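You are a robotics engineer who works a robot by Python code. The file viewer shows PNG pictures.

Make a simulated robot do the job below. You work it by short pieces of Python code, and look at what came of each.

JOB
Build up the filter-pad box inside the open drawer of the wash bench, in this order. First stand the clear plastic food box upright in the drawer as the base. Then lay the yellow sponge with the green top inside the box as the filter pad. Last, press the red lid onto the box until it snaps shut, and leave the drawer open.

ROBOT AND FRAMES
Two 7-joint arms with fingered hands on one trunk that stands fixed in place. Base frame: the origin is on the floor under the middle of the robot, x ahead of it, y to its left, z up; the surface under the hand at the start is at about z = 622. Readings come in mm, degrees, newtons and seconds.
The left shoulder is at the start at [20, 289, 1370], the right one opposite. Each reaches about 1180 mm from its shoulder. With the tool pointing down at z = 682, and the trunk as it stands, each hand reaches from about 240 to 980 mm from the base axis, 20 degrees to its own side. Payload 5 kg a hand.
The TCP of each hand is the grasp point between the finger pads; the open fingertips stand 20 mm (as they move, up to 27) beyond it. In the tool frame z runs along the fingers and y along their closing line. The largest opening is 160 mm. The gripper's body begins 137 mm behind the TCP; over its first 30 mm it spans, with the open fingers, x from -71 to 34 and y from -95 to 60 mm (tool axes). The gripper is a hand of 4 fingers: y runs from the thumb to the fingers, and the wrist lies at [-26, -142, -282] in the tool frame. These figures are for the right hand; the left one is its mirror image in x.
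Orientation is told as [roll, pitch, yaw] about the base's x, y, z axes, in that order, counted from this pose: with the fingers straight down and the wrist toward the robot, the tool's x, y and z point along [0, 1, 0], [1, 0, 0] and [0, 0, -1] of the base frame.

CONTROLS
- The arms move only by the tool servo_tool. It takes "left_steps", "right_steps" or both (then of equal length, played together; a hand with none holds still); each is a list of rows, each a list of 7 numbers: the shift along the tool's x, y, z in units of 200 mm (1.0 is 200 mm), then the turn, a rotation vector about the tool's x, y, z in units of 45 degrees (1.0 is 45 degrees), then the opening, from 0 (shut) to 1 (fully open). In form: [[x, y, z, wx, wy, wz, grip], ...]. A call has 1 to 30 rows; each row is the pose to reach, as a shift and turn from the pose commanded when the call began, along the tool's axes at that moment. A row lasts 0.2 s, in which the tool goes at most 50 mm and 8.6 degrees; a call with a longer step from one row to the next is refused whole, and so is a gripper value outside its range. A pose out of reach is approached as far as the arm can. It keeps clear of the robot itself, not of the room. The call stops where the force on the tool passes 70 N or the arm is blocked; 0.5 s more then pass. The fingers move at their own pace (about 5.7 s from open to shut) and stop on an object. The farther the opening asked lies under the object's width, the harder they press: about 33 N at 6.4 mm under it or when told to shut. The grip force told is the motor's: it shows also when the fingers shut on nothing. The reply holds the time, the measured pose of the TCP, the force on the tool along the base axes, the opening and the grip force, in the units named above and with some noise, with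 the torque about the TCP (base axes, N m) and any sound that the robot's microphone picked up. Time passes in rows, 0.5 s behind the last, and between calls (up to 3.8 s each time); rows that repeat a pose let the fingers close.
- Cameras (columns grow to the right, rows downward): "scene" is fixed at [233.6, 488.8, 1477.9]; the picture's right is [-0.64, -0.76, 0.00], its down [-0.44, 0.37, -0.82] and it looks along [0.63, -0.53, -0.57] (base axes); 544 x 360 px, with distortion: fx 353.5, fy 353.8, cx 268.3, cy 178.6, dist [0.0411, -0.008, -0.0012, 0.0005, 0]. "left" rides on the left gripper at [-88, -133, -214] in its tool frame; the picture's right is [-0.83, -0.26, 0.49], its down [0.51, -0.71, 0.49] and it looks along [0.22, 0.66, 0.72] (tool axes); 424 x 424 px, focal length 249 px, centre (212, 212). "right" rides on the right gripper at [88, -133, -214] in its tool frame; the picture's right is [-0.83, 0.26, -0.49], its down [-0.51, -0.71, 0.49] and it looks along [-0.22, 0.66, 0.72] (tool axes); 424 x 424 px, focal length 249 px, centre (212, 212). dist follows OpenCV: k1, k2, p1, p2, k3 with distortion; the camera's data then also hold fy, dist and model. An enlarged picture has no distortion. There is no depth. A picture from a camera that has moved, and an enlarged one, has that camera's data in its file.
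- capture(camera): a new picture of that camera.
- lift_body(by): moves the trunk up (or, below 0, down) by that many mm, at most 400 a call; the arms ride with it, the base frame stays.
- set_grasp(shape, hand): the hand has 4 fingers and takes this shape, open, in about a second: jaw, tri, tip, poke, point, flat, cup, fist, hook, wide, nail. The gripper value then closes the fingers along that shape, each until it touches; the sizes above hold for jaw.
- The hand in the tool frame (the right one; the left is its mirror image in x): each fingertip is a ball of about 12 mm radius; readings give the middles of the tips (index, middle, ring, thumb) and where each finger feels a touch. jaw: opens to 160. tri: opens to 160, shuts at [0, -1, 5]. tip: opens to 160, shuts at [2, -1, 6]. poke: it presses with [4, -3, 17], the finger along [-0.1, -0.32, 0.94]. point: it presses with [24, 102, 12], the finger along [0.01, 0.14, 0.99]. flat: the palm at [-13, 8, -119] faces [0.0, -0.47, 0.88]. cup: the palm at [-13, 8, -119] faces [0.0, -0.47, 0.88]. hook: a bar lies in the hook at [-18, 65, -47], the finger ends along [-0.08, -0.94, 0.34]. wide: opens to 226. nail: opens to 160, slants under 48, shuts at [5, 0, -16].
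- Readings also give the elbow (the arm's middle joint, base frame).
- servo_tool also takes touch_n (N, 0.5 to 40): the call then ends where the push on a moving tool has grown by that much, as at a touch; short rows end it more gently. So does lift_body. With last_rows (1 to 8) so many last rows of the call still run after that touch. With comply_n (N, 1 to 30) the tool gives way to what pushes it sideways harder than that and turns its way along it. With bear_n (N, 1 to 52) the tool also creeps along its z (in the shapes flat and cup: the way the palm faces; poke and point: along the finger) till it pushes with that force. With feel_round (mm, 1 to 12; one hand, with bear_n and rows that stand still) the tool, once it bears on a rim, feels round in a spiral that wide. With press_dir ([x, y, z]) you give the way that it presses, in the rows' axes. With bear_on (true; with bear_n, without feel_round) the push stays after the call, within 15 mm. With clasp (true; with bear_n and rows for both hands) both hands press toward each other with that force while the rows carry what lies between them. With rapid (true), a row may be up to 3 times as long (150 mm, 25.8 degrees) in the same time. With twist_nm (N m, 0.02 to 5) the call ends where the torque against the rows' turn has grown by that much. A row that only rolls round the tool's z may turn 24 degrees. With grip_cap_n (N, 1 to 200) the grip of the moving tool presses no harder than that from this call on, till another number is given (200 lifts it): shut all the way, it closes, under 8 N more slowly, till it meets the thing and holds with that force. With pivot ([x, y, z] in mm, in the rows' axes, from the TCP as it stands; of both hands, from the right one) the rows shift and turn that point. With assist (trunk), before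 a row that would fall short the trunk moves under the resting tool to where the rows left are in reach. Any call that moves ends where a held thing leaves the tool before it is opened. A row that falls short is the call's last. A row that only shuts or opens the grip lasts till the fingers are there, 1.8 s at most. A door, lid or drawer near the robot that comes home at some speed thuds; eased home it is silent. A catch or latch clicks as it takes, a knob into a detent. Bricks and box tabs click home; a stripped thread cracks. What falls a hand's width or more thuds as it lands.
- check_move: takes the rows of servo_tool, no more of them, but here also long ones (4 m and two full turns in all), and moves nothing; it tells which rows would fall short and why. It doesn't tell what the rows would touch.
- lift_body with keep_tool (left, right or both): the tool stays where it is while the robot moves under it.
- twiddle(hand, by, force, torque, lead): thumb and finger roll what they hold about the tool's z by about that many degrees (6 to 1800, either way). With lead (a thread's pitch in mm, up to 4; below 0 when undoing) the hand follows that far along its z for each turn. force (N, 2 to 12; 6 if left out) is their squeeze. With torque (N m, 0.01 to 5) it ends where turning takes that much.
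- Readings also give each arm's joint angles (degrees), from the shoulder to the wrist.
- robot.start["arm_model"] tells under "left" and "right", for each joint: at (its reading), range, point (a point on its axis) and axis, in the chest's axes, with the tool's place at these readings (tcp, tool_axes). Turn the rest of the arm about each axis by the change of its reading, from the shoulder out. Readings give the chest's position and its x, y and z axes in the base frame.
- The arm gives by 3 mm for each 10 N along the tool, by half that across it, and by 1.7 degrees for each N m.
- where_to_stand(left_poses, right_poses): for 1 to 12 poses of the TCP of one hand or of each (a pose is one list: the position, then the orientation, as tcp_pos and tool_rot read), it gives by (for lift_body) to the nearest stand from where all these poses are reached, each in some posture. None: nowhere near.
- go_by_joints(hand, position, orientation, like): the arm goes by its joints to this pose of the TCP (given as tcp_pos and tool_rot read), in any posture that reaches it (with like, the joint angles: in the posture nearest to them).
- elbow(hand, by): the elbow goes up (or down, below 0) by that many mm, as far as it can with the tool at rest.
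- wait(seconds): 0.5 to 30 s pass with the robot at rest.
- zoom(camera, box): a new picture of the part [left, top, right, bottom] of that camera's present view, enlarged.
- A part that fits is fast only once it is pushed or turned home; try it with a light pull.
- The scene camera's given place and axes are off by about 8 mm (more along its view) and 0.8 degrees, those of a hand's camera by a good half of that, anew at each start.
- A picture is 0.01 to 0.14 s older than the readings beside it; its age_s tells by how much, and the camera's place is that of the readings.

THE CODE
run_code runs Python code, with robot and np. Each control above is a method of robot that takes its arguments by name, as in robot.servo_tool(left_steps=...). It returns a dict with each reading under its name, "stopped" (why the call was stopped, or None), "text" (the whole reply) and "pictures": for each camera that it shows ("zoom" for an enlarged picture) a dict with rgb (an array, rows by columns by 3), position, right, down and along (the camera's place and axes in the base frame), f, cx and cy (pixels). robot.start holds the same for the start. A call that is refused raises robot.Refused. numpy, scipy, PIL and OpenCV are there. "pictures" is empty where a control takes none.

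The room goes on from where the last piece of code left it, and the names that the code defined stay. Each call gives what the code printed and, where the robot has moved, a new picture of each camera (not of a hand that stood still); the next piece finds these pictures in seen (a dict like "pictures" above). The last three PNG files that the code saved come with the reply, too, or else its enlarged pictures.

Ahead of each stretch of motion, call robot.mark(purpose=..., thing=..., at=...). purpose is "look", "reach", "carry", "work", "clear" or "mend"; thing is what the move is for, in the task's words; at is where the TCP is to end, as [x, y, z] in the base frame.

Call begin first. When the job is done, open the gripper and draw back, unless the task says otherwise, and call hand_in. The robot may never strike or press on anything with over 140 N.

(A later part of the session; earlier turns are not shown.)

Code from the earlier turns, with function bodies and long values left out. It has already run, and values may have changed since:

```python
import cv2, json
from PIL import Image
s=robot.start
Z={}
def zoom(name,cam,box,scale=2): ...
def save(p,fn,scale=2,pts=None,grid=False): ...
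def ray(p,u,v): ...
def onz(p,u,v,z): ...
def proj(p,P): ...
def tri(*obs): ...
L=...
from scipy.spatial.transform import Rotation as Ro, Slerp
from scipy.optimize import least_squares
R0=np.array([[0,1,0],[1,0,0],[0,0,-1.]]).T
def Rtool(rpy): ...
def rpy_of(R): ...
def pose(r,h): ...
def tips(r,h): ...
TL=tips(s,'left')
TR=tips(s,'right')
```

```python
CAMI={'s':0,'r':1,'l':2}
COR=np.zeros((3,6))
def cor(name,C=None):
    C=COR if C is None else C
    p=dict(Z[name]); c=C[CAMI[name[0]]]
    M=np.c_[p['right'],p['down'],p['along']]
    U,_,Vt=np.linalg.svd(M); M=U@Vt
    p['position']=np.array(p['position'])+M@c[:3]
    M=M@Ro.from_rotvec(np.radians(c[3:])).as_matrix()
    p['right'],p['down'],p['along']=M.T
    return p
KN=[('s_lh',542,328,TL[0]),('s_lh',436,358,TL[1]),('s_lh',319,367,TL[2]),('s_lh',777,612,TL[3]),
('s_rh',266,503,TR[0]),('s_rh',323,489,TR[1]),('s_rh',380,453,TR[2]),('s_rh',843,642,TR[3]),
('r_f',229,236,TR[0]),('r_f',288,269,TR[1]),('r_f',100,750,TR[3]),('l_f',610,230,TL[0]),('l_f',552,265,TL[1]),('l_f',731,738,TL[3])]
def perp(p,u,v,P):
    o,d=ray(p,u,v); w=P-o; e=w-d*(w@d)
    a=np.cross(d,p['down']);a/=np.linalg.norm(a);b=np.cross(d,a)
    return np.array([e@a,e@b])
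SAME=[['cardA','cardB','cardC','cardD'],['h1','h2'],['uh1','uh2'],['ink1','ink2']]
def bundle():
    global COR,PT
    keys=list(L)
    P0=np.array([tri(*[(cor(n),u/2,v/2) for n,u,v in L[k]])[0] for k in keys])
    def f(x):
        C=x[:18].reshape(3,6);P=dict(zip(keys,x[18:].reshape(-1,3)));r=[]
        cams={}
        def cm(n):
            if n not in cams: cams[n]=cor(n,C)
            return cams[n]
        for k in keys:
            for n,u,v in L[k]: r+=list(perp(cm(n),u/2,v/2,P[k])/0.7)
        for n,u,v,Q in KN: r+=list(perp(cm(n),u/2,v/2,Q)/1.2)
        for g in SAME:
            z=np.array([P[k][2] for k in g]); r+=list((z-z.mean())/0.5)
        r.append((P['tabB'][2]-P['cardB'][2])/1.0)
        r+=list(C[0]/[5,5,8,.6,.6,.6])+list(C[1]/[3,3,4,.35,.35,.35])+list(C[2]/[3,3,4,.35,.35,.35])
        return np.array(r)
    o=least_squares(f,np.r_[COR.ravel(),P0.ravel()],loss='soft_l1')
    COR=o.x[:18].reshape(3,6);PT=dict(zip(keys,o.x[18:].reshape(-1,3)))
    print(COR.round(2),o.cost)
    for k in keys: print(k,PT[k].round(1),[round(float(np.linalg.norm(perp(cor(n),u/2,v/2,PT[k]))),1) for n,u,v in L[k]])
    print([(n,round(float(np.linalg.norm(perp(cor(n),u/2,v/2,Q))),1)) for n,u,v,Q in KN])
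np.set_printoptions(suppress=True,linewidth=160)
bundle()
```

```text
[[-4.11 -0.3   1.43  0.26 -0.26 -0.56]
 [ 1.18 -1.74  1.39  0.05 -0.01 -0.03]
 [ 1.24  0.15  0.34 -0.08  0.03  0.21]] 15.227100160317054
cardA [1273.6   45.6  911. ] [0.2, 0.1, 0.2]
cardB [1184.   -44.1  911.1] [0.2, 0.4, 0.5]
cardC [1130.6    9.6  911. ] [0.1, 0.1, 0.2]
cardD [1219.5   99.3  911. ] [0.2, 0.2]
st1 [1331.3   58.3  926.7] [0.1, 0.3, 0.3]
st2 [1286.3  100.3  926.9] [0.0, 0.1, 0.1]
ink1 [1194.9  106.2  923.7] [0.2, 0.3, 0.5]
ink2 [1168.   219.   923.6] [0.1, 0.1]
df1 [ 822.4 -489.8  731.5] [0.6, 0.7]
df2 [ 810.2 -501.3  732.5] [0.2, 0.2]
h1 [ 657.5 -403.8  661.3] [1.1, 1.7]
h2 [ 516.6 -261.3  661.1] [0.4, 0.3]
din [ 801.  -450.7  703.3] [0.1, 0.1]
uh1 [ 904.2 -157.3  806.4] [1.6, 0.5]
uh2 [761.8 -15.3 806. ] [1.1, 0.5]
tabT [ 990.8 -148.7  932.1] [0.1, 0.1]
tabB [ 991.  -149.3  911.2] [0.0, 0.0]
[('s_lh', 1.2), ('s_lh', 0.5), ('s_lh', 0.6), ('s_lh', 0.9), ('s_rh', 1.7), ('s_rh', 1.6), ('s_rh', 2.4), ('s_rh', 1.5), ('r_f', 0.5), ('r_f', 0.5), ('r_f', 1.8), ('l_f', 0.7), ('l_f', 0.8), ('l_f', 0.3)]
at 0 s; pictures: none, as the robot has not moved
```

```python
def sdf(P,c,ang,hl,hw,r):
    a=np.radians(ang);d=np.atleast_2d(P)[:,:2]-c
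    q=np.abs(np.c_[d@[np.cos(a),np.sin(a)],d@[-np.sin(a),np.cos(a)]])-[hl-r,hw-r]
    return np.linalg.norm(np.maximum(q,0),axis=1)+np.minimum(q.max(1),0)-r
def rr(c,ang,hl,hw,r,z,n=10):
    pts=[]
    for i,(sx,sy) in enumerate([(1,1),(-1,1),(-1,-1),(1,-1)]):
        for t in np.linspace(i*90,i*90+90,n):
            pts.append([sx*(hl-r)+r*np.cos(np.radians(t)),sy*(hw-r)+r*np.sin(np.radians(t))])
    pts=np.array(pts);a=np.radians(ang)
    Q=pts@np.array([[np.cos(a),np.sin(a)],[-np.sin(a),np.cos(a)]])+c
    return np.c_[Q,np.full(len(Q),z)]
def fitrr(obs,x0,fix={}):
    cams={n:cor(n) for n in obs}
    def f(x):
        r=[]
        for n,pts in obs.items():
            P=np.array([onz(cams[n],u/2,v/2,x[6]) for u,v in pts])
            r+=list(sdf(P,x[:2],*x[2:6]))
        for i,v in fix.items(): r.append((x[i]-v)*100)
        return np.array(r)
    o=least_squares(f,x0,loss='soft_l1'); print(o.x.round(1),'rms',np.sqrt(np.mean(o.fun**2)).round(2)); return o.x
def overlay(name,curves,fn,pts=None,scale=2):
    p=cor(name);im=cv2.resize(np.ascontiguousarray(p['rgb']),None,fx=scale,fy=scale,interpolation=cv2.INTER_CUBIC)
    cols=[(0,255,0),(255,255,0),(0,255,255),(255,0,255)]
    for i,c in enumerate(curves):
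        cv2.polylines(im,[np.round((proj(p,c)*scale-.5)*16).astype(np.int32)],True,cols[i%4],1,cv2.LINE_AA,4)
    if pts is not None:
        for q in proj(p,pts)*scale: cv2.circle(im,(int(q[0]),int(q[1])),3,(255,0,255),-1)
    Image.fromarray(im).save(fn)
boxobs={'s_box':[(200,309),(300,291),(500,268),(700,249),(760,256),(800,280),(830,335),(848,380),(160,340),(155,375),(165,430),(200,483),(270,501),(400,490),(600,466),(780,444),(835,420)],
'r_box':[(48,145),(70,100),(130,78),(500,160),(600,283),(700,408),(770,500),(786,550),(760,597),(650,632),(530,656),(450,640),(390,600),(300,490),(200,362),(100,235)],
'l_box':[(176,530),(200,483),(250,454),(400,407),(600,351),(185,640),(215,715),(300,742),(500,708),(700,665)]}
BX=fitrr(boxobs,[1010,-20,30,85,50,25,965])
botobs={'s_box':[(250,654),(310,668),(450,653),(600,635),(740,619),(795,598)],'r_box':[(112,382),(200,495),(300,622),(390,738),(450,772),(520,780),(600,762),(680,735)],'l_box':[(280,835),(500,823),(700,783),(840,753)]}
BB=fitrr(botobs,[1010,-20,30,75,40,20,912],fix={6:912,0:BX[0],1:BX[1]})
lidobs={'s_box':[(300,240),(325,175),(360,143),(430,127),(600,134),(830,144),(900,162),(934,195),(925,260),(905,298),(850,316)],
'r_lid':[(163,145),(190,115),(240,107),(420,123),(500,155),(565,215),(640,385),(715,560),(727,610),(700,660),(560,676),(430,668),(360,635),(320,590),(240,390),(180,225)],
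'l_box':[(323,290),(355,175),(400,120),(500,79),(700,47),(840,25),(345,338),(400,348),(600,325)]}
LD=fitrr(lidobs,[1060,-100,45,88,50,25,933])
spobs={'s_sp':[(160,428),(200,362),(245,285),(290,268),(450,284),(640,303),(675,322),(640,400),(605,478),(560,493),(400,475),(190,451)],
'l_sp':[(90,490),(135,370),(185,250),(230,227),(450,266),(710,311),(750,350),(705,490),(655,630),(610,652),(400,600),(120,530)]}
SP=fitrr(spobs,[900,180,45,50,32,8,942])
def crv(x,z=None): return rr(x[:2],x[2],x[3],x[4],x[5],x[6] if z is None else z)
overlay('s_box',[crv(BX),crv(BB),crv(LD),crv(LD,920)],'a.png')
overlay('r_lid',[crv(BX),crv(BB),crv(LD),crv(LD,920)],'b.png')
overlay('s_sp',[crv(SP),crv(SP,911)],'c.png')
for u,v,z in [(455,683,932),(663,681,932),(433,745,911),(638,740,911)]: print(onz(cor('r_lid'),u/2,v/2,z))
```

```text
[873.5  47.2 -26.1 160.   75.2  15.6 969.2] rms 22.73
[873.5  47.2  65.8  92.4  80.7  14.3 912. ] rms 14.69
[1067.4 -106.8   44.7   84.6   49.1   29.6  936.1] rms 0.82
[886.6 187.   41.6  47.   31.9   7.2 941.5] rms 0.34
[ 990.99726516 -148.68536508  932.        ]
[1025.73353465 -183.49114724  932.        ]
[ 991.1276145  -149.26555673  911.        ]
[1026.06673527 -184.16052086  911.        ]
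at 0 s; pictures: a.png, b.png, c.png
```

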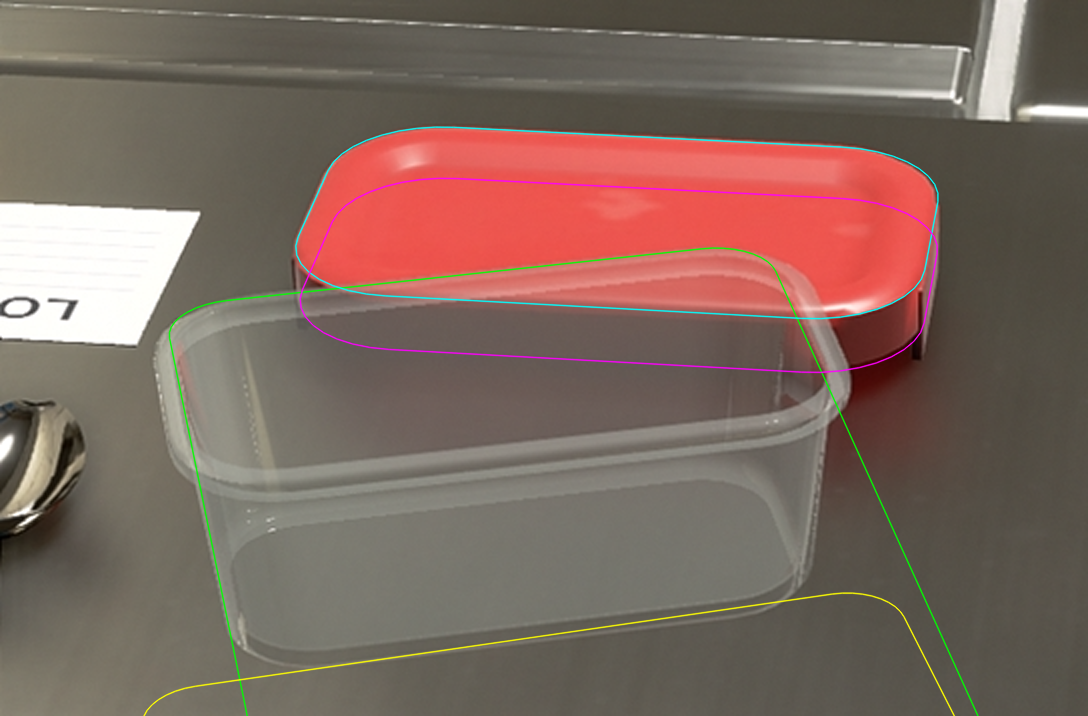

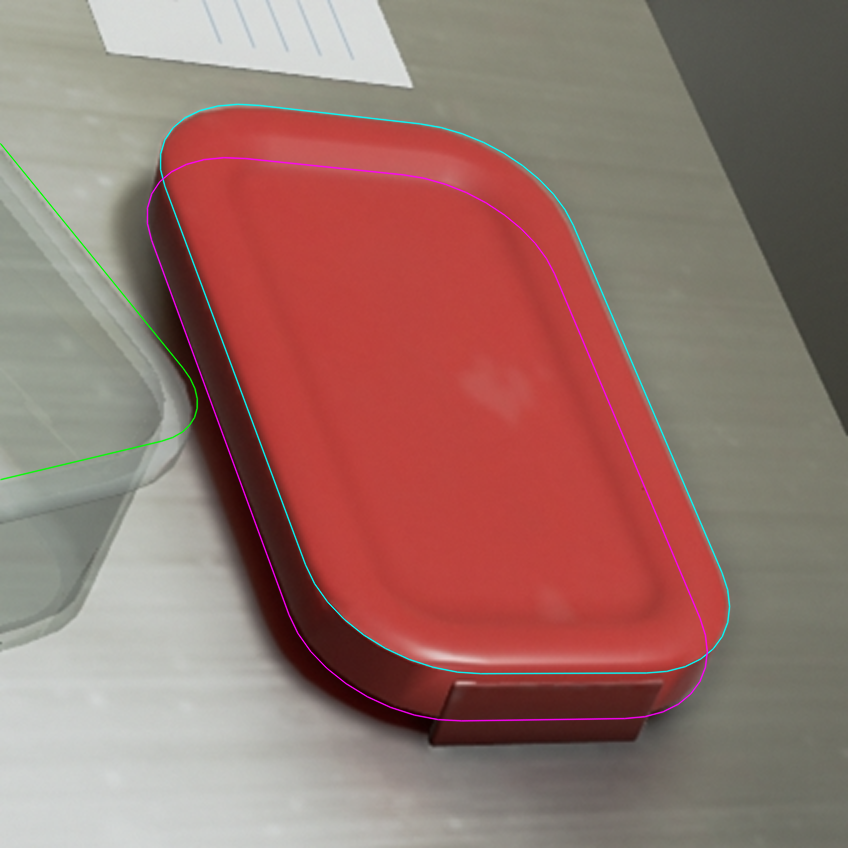

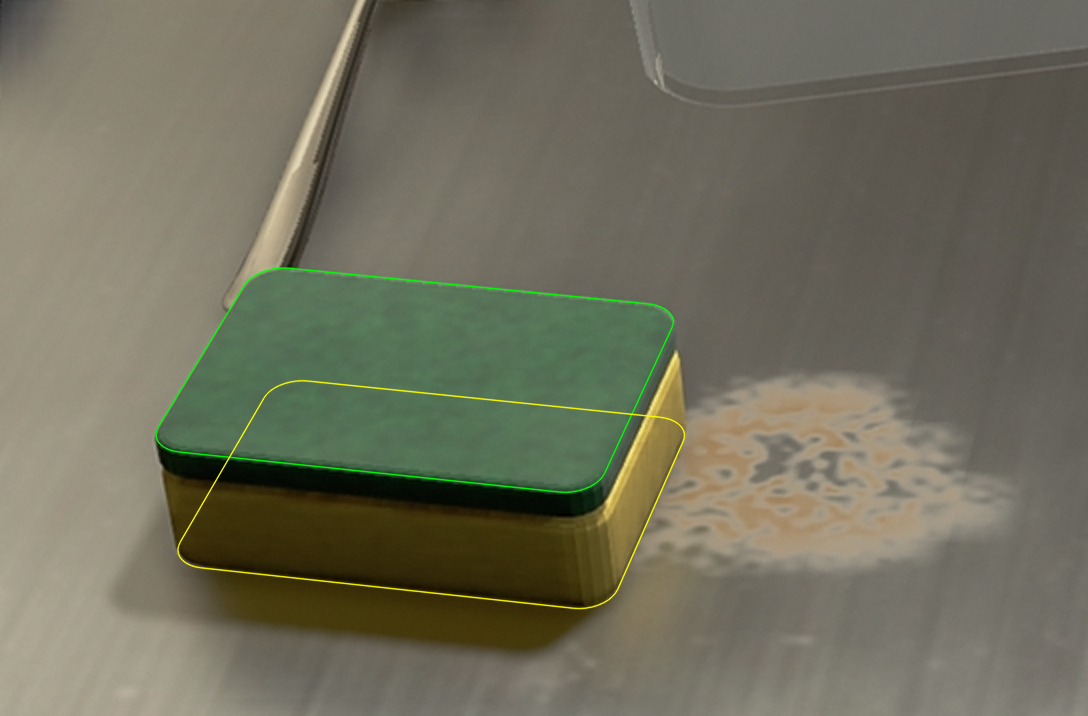

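```python
BX=fitrr(boxobs,[970,-10,64,81,46,26,968])
BB=fitrr(botobs,[970,-10,64,73,38,20,912],fix={6:912,0:BX[0],1:BX[1]})
overlay('s_box',[crv(BX),crv(BB)],'a.png')
overlay('r_box',[crv(BX),crv(BB)],'b.png')
sd=cor('s_dr');rd=cor('r_dr')
ea=np.array([np.cos(np.radians(-45.1)),np.sin(np.radians(-45.1)),0]);eb=np.array([-ea[1],ea[0],0])
def ab(P): return np.array([P@ea,P@eb,P[2]]).round(1)
for k in ['df1','df2','h1','h2','din','uh1','uh2']: print(k,ab(PT[k]))
print('inner top near',ab(onz(sd,699/2,551/2,703.3)),ab(onz(sd,260/2,517/2,703.3)))
print('front top near',ab(onz(sd,744/2,584/2,732)),ab(onz(sd,773/2,584/2,732)))
for z in (615,622,630): print('floor corner',ab(onz(sd,588/2,176/2,z)),ab(onz(sd,660/2,546/2,z)))
print('bench edge',ab(onz(sd,287/2,62/2,911)),ab(onz(sd,238/2,700/2,911)),ab(onz(rd,0,94/2,911)),ab(onz(rd,690/2,37/2,911)))
```

```text
[976.3  -4.   62.8  81.4  47.5  27.4 967.4] rms 1.26
[976.3  -4.   63.7  72.1  35.9  21.9 912. ] rms 0.71
df1 [927.4 236.8 731.5]
df2 [927.  220.  732.5]
h1 [750.1 180.7 661.3]
h2 [549.7 181.5 661.1]
din [884.7 249.2 703.3]
uh1 [749.7 529.5 806.4]
uh2 [548.6 528.8 806. ]
inner top near [411.5 249.7 703.3] [409.2 530.  703.3]
front top near [368.5 237.  732. ] [370.3 219.6 732. ]
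floor corner [894.9 245.6 615. ] [480.4 246.4 615. ]
floor corner [886.2 247.8 622. ] [475.1 248.6 622. ]
floor corner [876.2 250.3 630. ] [468.9 251.1 630. ]
bench edge [630.5 531.2 911. ] [157.7 529.3 911. ] [529.5 529.1 911. ] [947.4 531.9 911. ]
at 0 s; pictures: a.png, b.png
```

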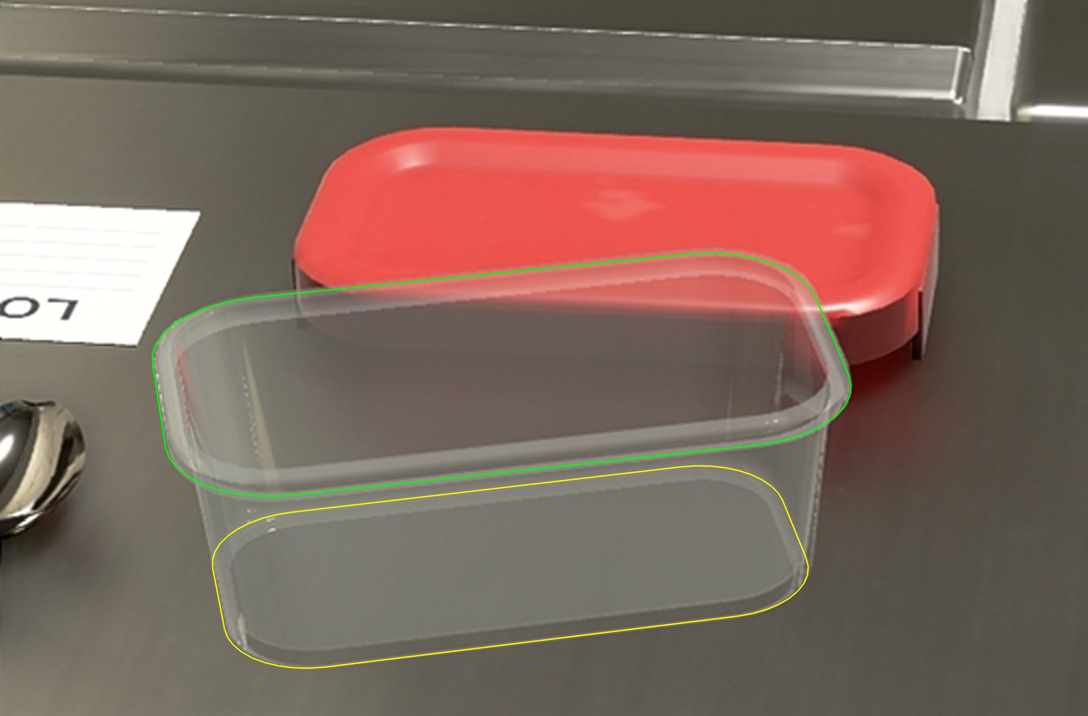

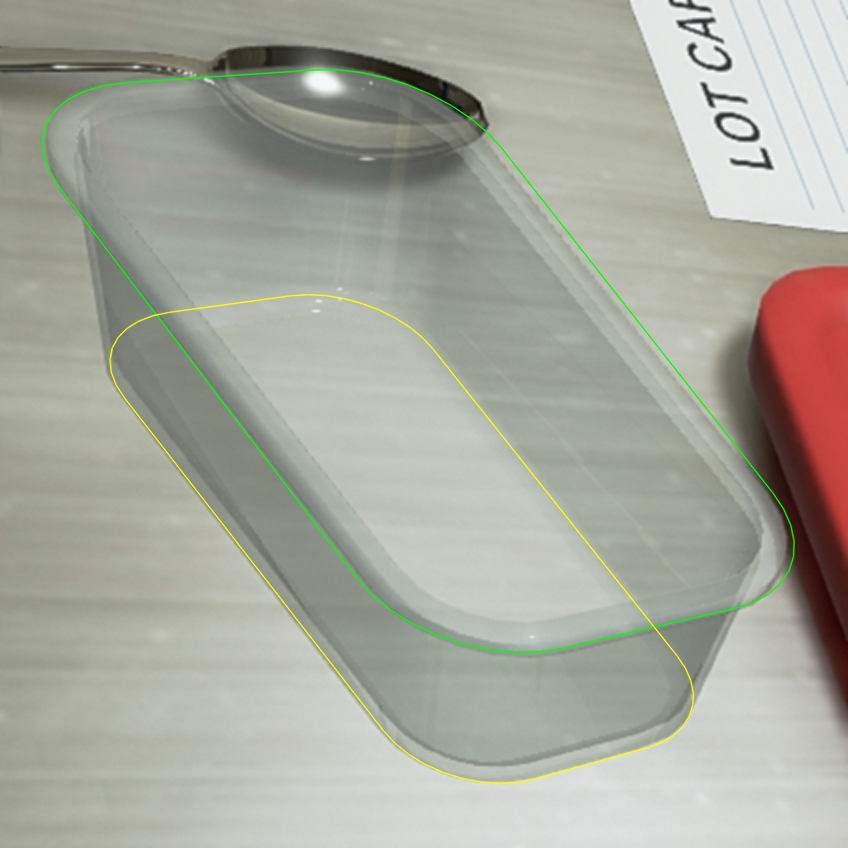

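```python
sa=cor('s_all');lf=cor('l_f')
print('jug base',onz(sa,217/2,390/2,911),onz(lf,718/2,250/2,911))
print('spray base',onz(sa,122/2,475/2,911),onz(sa,100/2,503/2,911),onz(sa,160/2,450/2,911))
for z in (1040,1060,1080):print('jug top',onz(cor('s_lh'),240/2,480/2,z),onz(cor('s_lh'),595/2,425/2,z))
for z in (1120,1150,1180):print('spray top',onz(sa,45/2,255/2,z))
print('spoon end',onz(cor('l_sp'),190/2,200/2,913),'bowl',onz(cor('l_card'),625/2,470/2,918))
def Rg(yaw,phi=0,theta=0):
    # yaw of closing line; phi: fingers lean toward tool +x; theta: fingers lean toward tool +y
    return Rtool([0,0,yaw])@Ro.from_euler('y',phi,degrees=True).as_matrix()@Ro.from_euler('x',-theta,degrees=True).as_matrix()
def wrist(h,p,R): return np.array(p)+R@[(-26 if h=='right' else 26),-142,-282]
def wd(h,p,R,zs): return np.linalg.norm(wrist(h,p,R)-[20,(-289 if h=='right' else 289),zs])
def u2(a): return np.array([np.cos(np.radians(a)),np.sin(np.radians(a)),0])
for phi,th in [(0,0),(8,0),(10,0),(12,0),(8,3),(5,5)]:
    R=Rg(-27,phi,th);p=np.array([976.3,-4,945]);print('box',phi,th,wd('right',p,R,1220).round(),rpy_of(R).round(1),robot.where_to_stand(right_poses=[list(p)+list(rpy_of(R))])['text'])
for phi,th,s_ in [(15,2,-40),(18,2,-35),(20,0,-35),(20,2,-30),(22,0,-30),(25,0,-20)]:
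    R=Rg(-45.3,phi,th);p=np.array([1067.4,-106.8,934])+s_*u2(44.7);print('lid',phi,th,s_,wd('right',p,R,1220).round(),robot.where_to_stand(right_poses=[list(p)+list(rpy_of(R))])['text'])
```

```text
jug base [1066.26274095  342.11963629  911.        ] [1062.3768151   343.42961717  911.        ]
spray base [976.69954202 478.91215993 911.        ] [946.14491718 508.34829107 911.        ] [992.95811822 433.7456135  911.        ]
jug top [1105.89851552  393.75172703 1040.        ] [1064.62811516  277.86422346 1040.        ]
jug top [1066.17447274  398.20274065 1060.        ] [1026.79145858  287.61502759 1060.        ]
jug top [1026.45042995  402.65375428 1080.        ] [ 988.954802    297.36583171 1080.        ]
spray top [1122.51779013  457.55264913 1120.        ]
spray top [1048.19609307  460.36744132 1150.        ]
spray top [ 973.87439601  463.1822335  1180.        ]
spoon end [966.07791044 189.45779613 913.        ] bowl [1086.31230503   75.00956581  918.        ]
box 0 0 881.0 [  0.   0. -27.] by: None
box 8 0 852.0 [  8.   0. -27.] by: None
box 10 0 845.0 [ 10.   0. -27.] by: None
box 12 0 838.0 [ 12.   0. -27.] by: None
box 8 3 843.0 [  8.   -3.  -27.4] by: None
box 5 5 847.0 [  5.   -5.  -27.4] by: None
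lid 15 2 -40 866.0 by: None
lid 18 2 -35 859.0 by: None
lid 20 0 -35 855.0 by: None
lid 20 2 -30 856.0 by: None
lid 22 0 -30 852.0 by: None
lid 25 0 -20 850.0 by: None
at 0 s; pictures: scene
```

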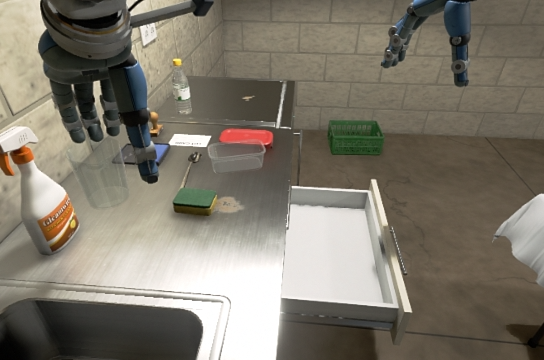

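```python
import time
CMD={'left':pose(s,'left'),'right':pose(s,'right')}
def row(h,p,R,g,base=None):
    p0,R0_=CMD[h] if base is None else base
    return list(map(float,np.r_[R0_.T@(np.array(p)-p0)/200,Ro.from_matrix(R0_.T@R).as_rotvec(degrees=True)/45,g]))
def chk(h,poses):
    r=robot.check_move(**{h+'_steps':[row(h,p,R,1) for p,R in poses]}); return r
def wts(h,p,R): return robot.where_to_stand(**{h+'_poses':[list(map(float,p))+list(map(float,rpy_of(R)))]})
t=time.time()
r=chk('right',[([976,-4,945],Rg(-27,12))]);print(r)
print(chk('left',[([976,-4,945],Rg(-27,0,10))])['text'])
print(chk('left',[([886.6,187,935],Rg(41.6))])['text'])
print(chk('right',[([1050,-125,935],Rg(-45,25))])['text'])
print(chk('right',[([1050,-125,935],Rg(-45,35))])['text'])
print(chk('right',[([1067,-107,935],Rg(45,0,20))])['text'])
print(time.time()-t)
```

```text
{'stopped': None, 'text': 'every row is in reach\nright fingertips at the last pose, as now bent (base frame): [[1061.0, -35.0, 945.0], [1049.0, -61.0, 938.0], [1036.0, -88.0, 937.0], [892.0, 39.0, 944.0]]', 'every row is in reach': '', 'right fingertips at the last pose, as now bent (base frame)': [[1061.0, -35.0, 945.0], [1049.0, -61.0, 938.0], [1036.0, -88.0, 937.0], [892.0, 39.0, 944.0]], 'pictures': {}}
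every row is in reach
left fingertips at the last pose, as now bent (base frame): [[1050.0, -56.0, 957.0], [1065.0, -30.0, 957.0], [1078.0, -4.0, 963.0], [893.0, 37.0, 927.0]]
every row is in reach
left fingertips at the last pose, as now bent (base frame): [[961.0, 239.0, 932.0], [942.0, 262.0, 931.0], [923.0, 284.0, 937.0], [816.0, 125.0, 934.0]]
every row is in reach
right fingertips at the last pose, as now bent (base frame): [[1121.0, -181.0, 938.0], [1103.0, -201.0, 924.0], [1084.0, -222.0, 917.0], [984.0, -58.0, 935.0]]
every row is in reach
right fingertips at the last pose, as now bent (base frame): [[1121.0, -181.0, 940.0], [1105.0, -199.0, 922.0], [1087.0, -219.0, 910.0], [984.0, -58.0, 935.0]]
right hand would fall short: row 1 (row 1: the arm is stretched; short by 65.0 mm and 5.0 degrees; no clear posture reaches the last pose from here; with assist the robot looks for a place from which the rows are in reach)
right fingertips at the last pose, as now bent (base frame): [[1119.0, -38.0, 964.0], [1142.0, -58.0, 963.0], [1161.0, -79.0, 969.0], [1005.0, -168.0, 903.0]]
1.7286441326141357
at 0 s; pictures: scene
```

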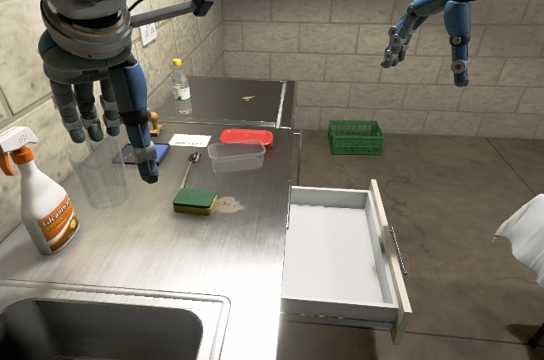

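```python
for phi,th in [(0,0),(5,0),(8,0),(10,0)]:
    R=Rg(-27,phi,th);p=np.array([976.3,-4,945]);print('box',phi,th,wd('right',p,R,1370).round(),chk('right',[(p,R)])['text'].split('\n')[0])
for phi,th,s_ in [(10,0,-35),(15,0,-35),(18,0,-35),(20,0,-35),(22,0,-30),(25,0,-20),(30,0,0)]:
    R=Rg(-45.3,phi,th);p=np.array([1067.4,-106.8,934])+s_*u2(44.7);print('lid',phi,th,s_,wd('right',p,R,1370).round(),chk('right',[(p,R)])['text'].split('\n')[0])
def AB(a,b,z): return a*ea+b*eb+[0,0,z]
for a in (530,560,600,650):
    p=AB(a,380,660)
    print(a,p.round(),'L',wd('left',p,Rg(45),1370).round(),chk('left',[(p+[0,0,350],Rg(45)),(p,Rg(45))])['text'].split('\n')[0])
    print(a,'R',wd('right',p,Rg(-45,20),1370).round(),chk('right',[(p+[0,0,350],Rg(-45,20)),(p,Rg(-45,20))])['text'].split('\n')[0])
```

```text
box 0 0 892.0 right hand would fall short: row 1 (row 1: the arm is stretched; short by 27.0 mm and 1.0 degrees; no clear posture reaches the last pose from here; it does with the tool turned by [9.0, -29.0, 0.0] degrees about the base axes; with assist the robot looks for a place from which the rows are in reach)
box 5 0 875.0 right hand would fall short: row 1 (row 1: the arm is stretched; short by 9.0 mm and 0.0 degrees; the last pose is in reach with the trunk moved by -100.0 mm; with assist the robot looks for a place from which the rows are in reach)
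box 8 0 865.0 every row is in reach
box 10 0 858.0 every row is in reach
lid 10 0 -35 908.0 right hand would fall short: row 1 (row 1: the arm is stretched; short by 44.0 mm and 4.0 degrees; no clear posture reaches the last pose from here; with assist the robot looks for a place from which the rows are in reach)
lid 15 0 -35 890.0 right hand would fall short: row 1 (row 1: the arm is stretched; short by 26.0 mm and 2.0 degrees; no clear posture reaches the last pose from here; with assist the robot looks for a place from which the rows are in reach)
lid 18 0 -35 880.0 right hand would fall short: row 1 (row 1: the arm is stretched; short by 15.0 mm and 1.0 degrees; the last pose is in reach with the trunk moved by -100.0 mm; with assist the robot looks for a place from which the rows are in reach)
lid 20 0 -35 873.0 right hand would fall short: row 1 (row 1: the arm is stretched; short by 8.0 mm and 1.0 degrees; the last pose is in reach with the trunk moved by -50.0 mm; with assist the robot looks for a place from which the rows are in reach)
lid 22 0 -30 871.0 right hand would fall short: row 1 (row 1: the arm is stretched; short by 5.0 mm and 0.0 degrees; the last pose is in reach with the trunk moved by -50.0 mm; with assist the robot looks for a place from which the rows are in reach)
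lid 25 0 -20 870.0 right hand would fall short: row 1 (row 1: the arm is stretched; short by 4.0 mm and 0.0 degrees; the last pose is in reach with the trunk moved by -50.0 mm; with assist the robot looks for a place from which the rows are in reach)
lid 30 0 0 872.0 right hand would fall short: row 1 (row 1: the arm is stretched; short by 8.0 mm and 1.0 degrees; the last pose is in reach with the trunk moved by -50.0 mm; with assist the robot looks for a place from which the rows are in reach)
530 [ 643. -107.  660.] L 816.0 every row is in reach
530 R 660.0 every row is in reach
560 [ 664. -128.  660.] L 842.0 every row is in reach
560 R 669.0 every row is in reach
600 [ 693. -157.  660.] L 877.0 left hand would fall short: row 2 (row 2: joint 2 at its end (1 is at the shoulder); short by 47.0 mm and 0.0 degrees; the last pose is in reach with the trunk moved by -200.0 mm; with assist the robot looks for a place from which the rows are in reach)
600 R 682.0 every row is in reach
650 [ 728. -192.  660.] L 921.0 left hand would fall short: row 1, 2 (row 1: the arm would meet the other arm; short by 16.0 mm and 1.0 degrees; the last pose is in reach with the trunk moved by -250.0 mm; with assist the robot looks for a place from which the rows are in reach)
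650 R 701.0 every row is in reach
at 0 s; pictures: scene
```

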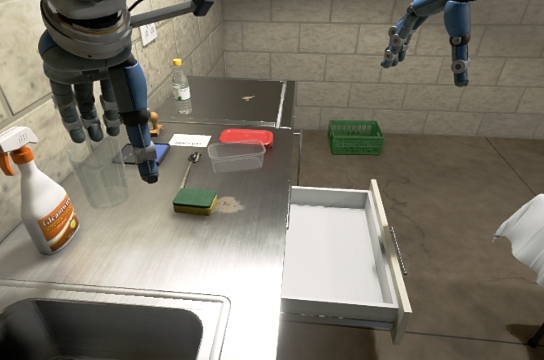

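```python
from scipy.interpolate import CubicSpline, PchipInterpolator
LAST=s
def show(r,hs=('left','right')):
    print('t',r['time_s'],'stopped:',r['stopped'])
    for h in hs:
        print(h,{k[len(h)+1:]:r[k] for k in r if k.startswith(h)})
    for k in r:
        if not k.startswith(('left','right')) and k not in('text','pictures','time_s','stopped','chest axes'): print(k,r[k])
def upd(r):
    global LAST
    LAST={**LAST,**r}
    for h in('left','right'): CMD[h]=pose(LAST,h)
    return r
robot.mark(purpose='reach',thing='clear plastic food box',at=[976,-4,957])
r=upd(robot.set_grasp(shape='tri',hand='right'))
r=upd(robot.lift_body(by=-130))
show(r)
```

```text
t 3.1 stopped: None
left {'tcp_pos': [790.7, 343.0, 1047.8], 'tool_rot': [-0.1, 0.0, 0.1], 'force': [-0.3, -0.4, 0.4], 'moment': [0.0, 0.01, 0.02], 'width': 159.7, 'grip_force': 0.0, 'shape': 'jaw', 'fingertips': [[-11.5, 91.0, 4.3], [18.2, 91.8, 6.1], [47.7, 93.1, -0.2], [1.1, -92.9, 3.2]], 'joint angles': [144.4, 8.0, -2.4, 95.1, -0.2, -11.7, -8.2], 'elbow': [309.3, 353.6, 1577.8]}
right {'tcp_pos': [653.6, -332.1, 1080.1], 'tool_rot': [0.0, 0.0, 0.0], 'force': [-0.3, -0.8, 0.0], 'moment': [0.0, 0.01, 0.0], 'width': 157.7, 'grip_force': 0.1, 'shape': 'tri', 'fingertips': [[14.7, 91.0, 5.2], [-16.4, 92.3, 6.2], [-45.2, -10.1, -87.2], [0.9, -92.4, 3.0]], 'joint angles': [160.9, 8.0, -4.3, 118.1, -9.3, -5.1, 0.3], 'elbow': [201.0, -351.8, 1647.1]}
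trunk travel left (down, up) [-241.0, 449.0]
chest position [8.6, -0.0, 1239.9]
at 3 s; pictures: scene, right, left
```

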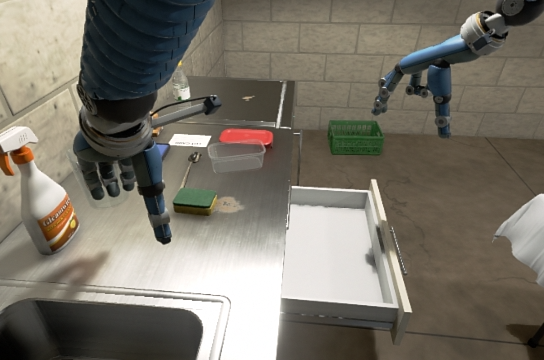

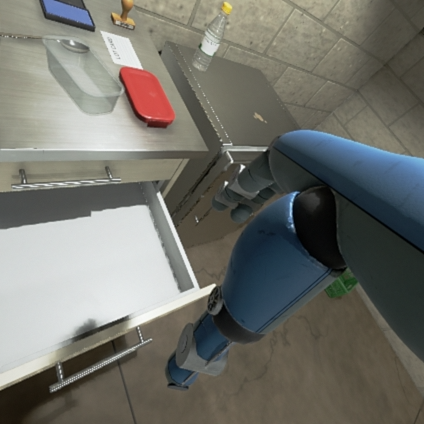

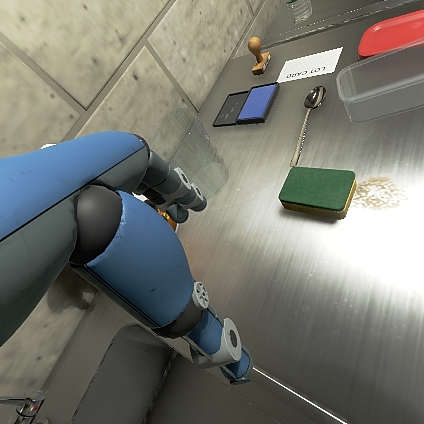

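```python
GR={'left':1.0,'right':1.0}
def dense(h,wps,blend=60,base=None):
    p0,Ra=CMD[h] if base is None else base
    W=[(np.array(p0,float),Ra,GR[h])]+[(np.array(p,float),R,g) for p,R,g in wps]
    X=np.array([np.r_[p,Ro.from_matrix(Ra.T@R).as_rotvec(degrees=True),g] for p,R,g in W])
    pts=[X[0]]
    def seg(a,b):
        for t in np.linspace(0,1,40)[1:]: pts.append(a+(b-a)*t)
    cur=X[0]
    for i in range(1,len(X)-1):
        l1=np.linalg.norm(X[i,:3]-X[i-1,:3]);l2=np.linalg.norm(X[i+1,:3]-X[i,:3])
        a=X[i]+(X[i-1]-X[i])*min(.5,blend/max(l1,1e-6));b=X[i]+(X[i+1]-X[i])*min(.5,blend/max(l2,1e-6))
        seg(cur,a)
        for t in np.linspace(0,1,30)[1:]: pts.append((1-t)**2*a+2*t*(1-t)*X[i]+t*t*b)
        cur=b
    seg(cur,X[-1]);D=np.array(pts);d=np.diff(D,axis=0)
    c=np.r_[0,np.cumsum(np.maximum(np.linalg.norm(d[:,:3],axis=1)/50,np.linalg.norm(d[:,3:6],axis=1)/8.6)+1e-9)]
    return D,c,Ra
def prof(n,ramp=3):
    v=np.minimum(1,np.minimum(np.arange(1,n+1)/(ramp+.0),np.arange(n,0,-1)/(ramp+1.)));return np.cumsum(v)/v.sum(),v.max()/v.sum()
def plan(paths,speed=.8,n=None,blend=60,ramp=3):
    DD={h:dense(h,w,blend) for h,w in paths.items()}
    if n is None:
        n=2
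        while max(c[-1] for D,c,Ra in DD.values())*prof(n,ramp)[1]>speed: n+=1
    u=prof(n,ramp)[0];out={}
    for h,(D,c,Ra) in DD.items():
        Y=np.array([np.interp(u*c[-1],c,D[:,j]) for j in range(7)]).T
        out[h]=[(y[:3],Ra@Ro.from_rotvec(y[3:6],degrees=True).as_matrix(),float(np.clip(y[6],0,1))) for y in Y]
    return out
def rows_of(pl): return {h+'_steps':[row(h,*q) for q in v] for h,v in pl.items()}
def check(pl):
    t=robot.check_move(**rows_of(pl))['text'];print({h:len(v) for h,v in pl.items()},t);return t.startswith('every')
def run(pl,**kw):
    r=robot.servo_tool(**rows_of(pl),**kw);upd(r)
    for h,v in pl.items():
        GR[h]=v[-1][2]
        print(h,'err',(CMD[h][0]-v[-1][0]).round(1),Ro.from_matrix(CMD[h][1]@v[-1][1].T).as_rotvec(degrees=True).round(2))
    show(r,list(pl));return r
Rb=Rg(-27,10);Pb=np.array([975.5,-5.5,957])
pl=plan({'right':[(Pb+[-40,-30,100],Rb,.8),(Pb+[0,0,55],Rb,.8)]})
if check(pl):
    r=run(pl);print(tips(r,'right').round(1))
    zoom('r_b1','right',[40,130,300,390]);overlay('r_b1',[crv(BX),crv(BB),crv(LD)],'a.png',tips(r,'right'))
    zoom('s_b1','scene',[165,80,315,180]);overlay('s_b1',[crv(BX)],'b.png',tips(r,'right'))
```

```text
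{'right': 15} every row is in reach
right fingertips at the last pose, as now bent (base frame): [[1063.0, -33.0, 1009.0], [1050.0, -61.0, 1002.0], [938.0, -54.0, 1089.0], [892.0, 37.0, 1008.0]]
right err [ 3.2  1.7 -2. ] [-0.09  0.27  0.  ]
t 6.6 stopped: None
right {'tcp_pos': [978.7, -3.8, 1010.0], 'tool_rot': [9.8, 0.2, -27.0], 'force': [0.0, 0.2, 0.0], 'moment': [0.01, -0.04, 0.04], 'width': 127.7, 'grip_force': 0.0, 'shape': 'tri', 'fingertips': [[14.3, 77.4, 6.6], [-14.4, 75.6, 6.9], [-45.2, -10.1, -87.2], [0.0, -77.4, 4.9]], 'joint angles': [113.1, -19.9, 2.7, 37.9, -23.0, -43.7, 63.8], 'elbow': [420.0, -137.6, 1374.0], "joints allow a turn about the tool's z of": [10.0, -70.0]}
trunk travel left (down, up) [-241.0, 449.0]
chest position [10.3, 2.9, 1239.1]
[[1054.6  -25.4 1005.7]
 [1040.1  -49.7 1000.5]
 [ 943.   -52.2 1088.3]
 [ 910.1   32.1 1005.4]]
at 7 s; pictures: scene, right, a.png, b.png
```

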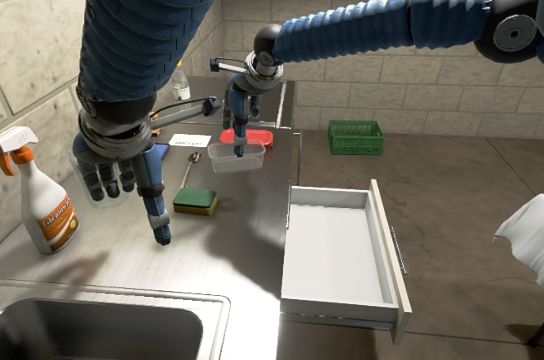

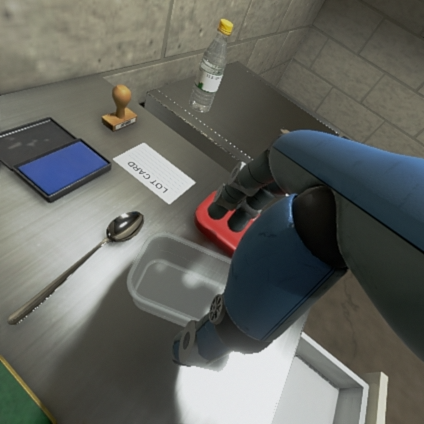

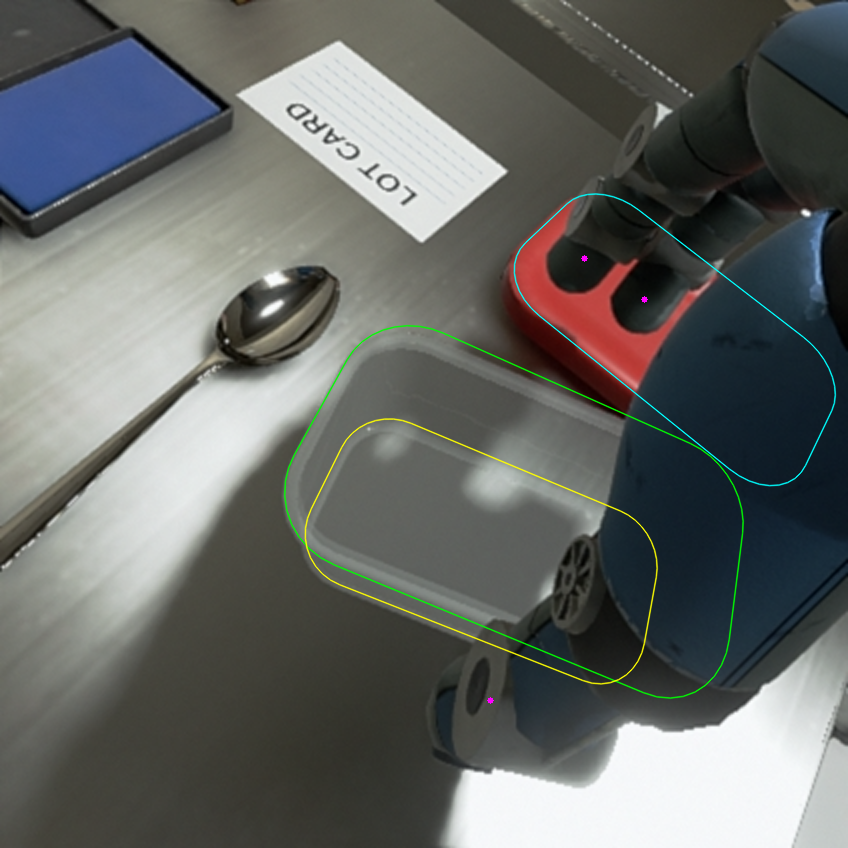

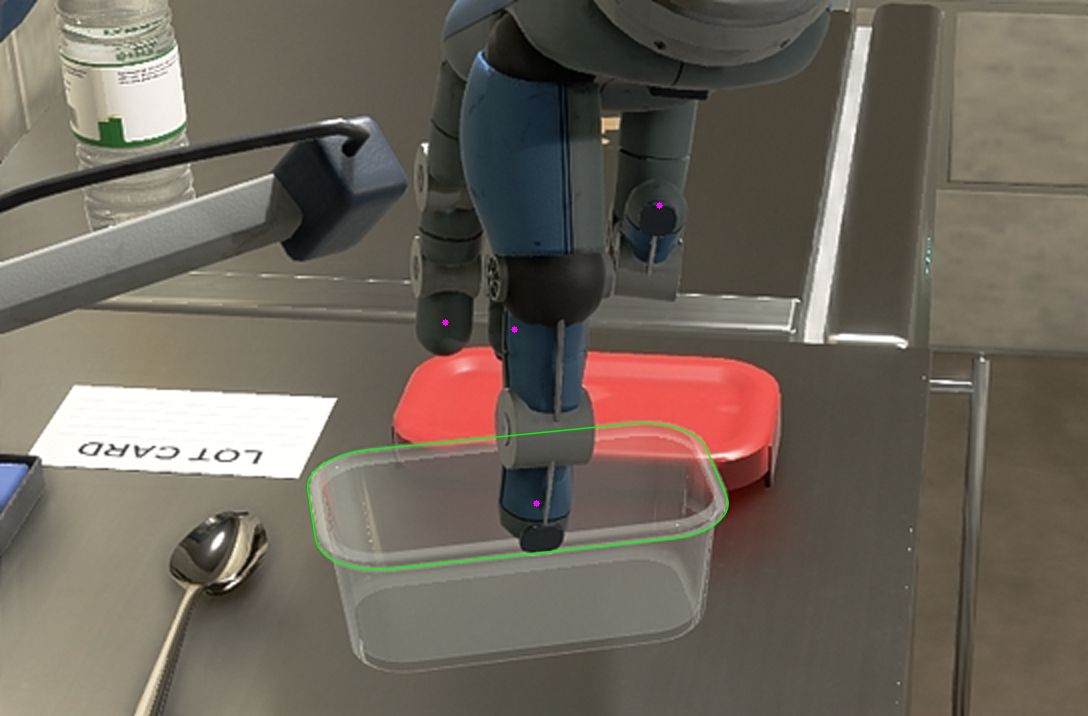

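```python
r=robot.capture(camera='right');print(r.keys(),r['text'])
zoom('r_b2','right',[40,130,300,390]);overlay('r_b2',[crv(BX),crv(BB),crv(LD)],'a.png',np.array([PT[k] for k in['cardA','cardB','cardC','cardD','ink1']]))
print(Z['r_b1']['position'],Z['r_b2']['position'],Z['r_b1']['along'],Z['r_b2']['along'])
save(zoom('l_c2','left',[230,30,360,160]),'b.png')
save(zoom('r_c2','right',[80,20,190,130]),'c.png')
```

```text
dict_keys(['stopped', 'text', 'taken', 'pictures']) taken
[ 883.3  102.  1234.5] [ 883.3  102.  1234.5] [ 0.5397 -0.3779 -0.7523] [ 0.5397 -0.3779 -0.7523]
at 7 s; pictures: a.png, b.png, c.png
```

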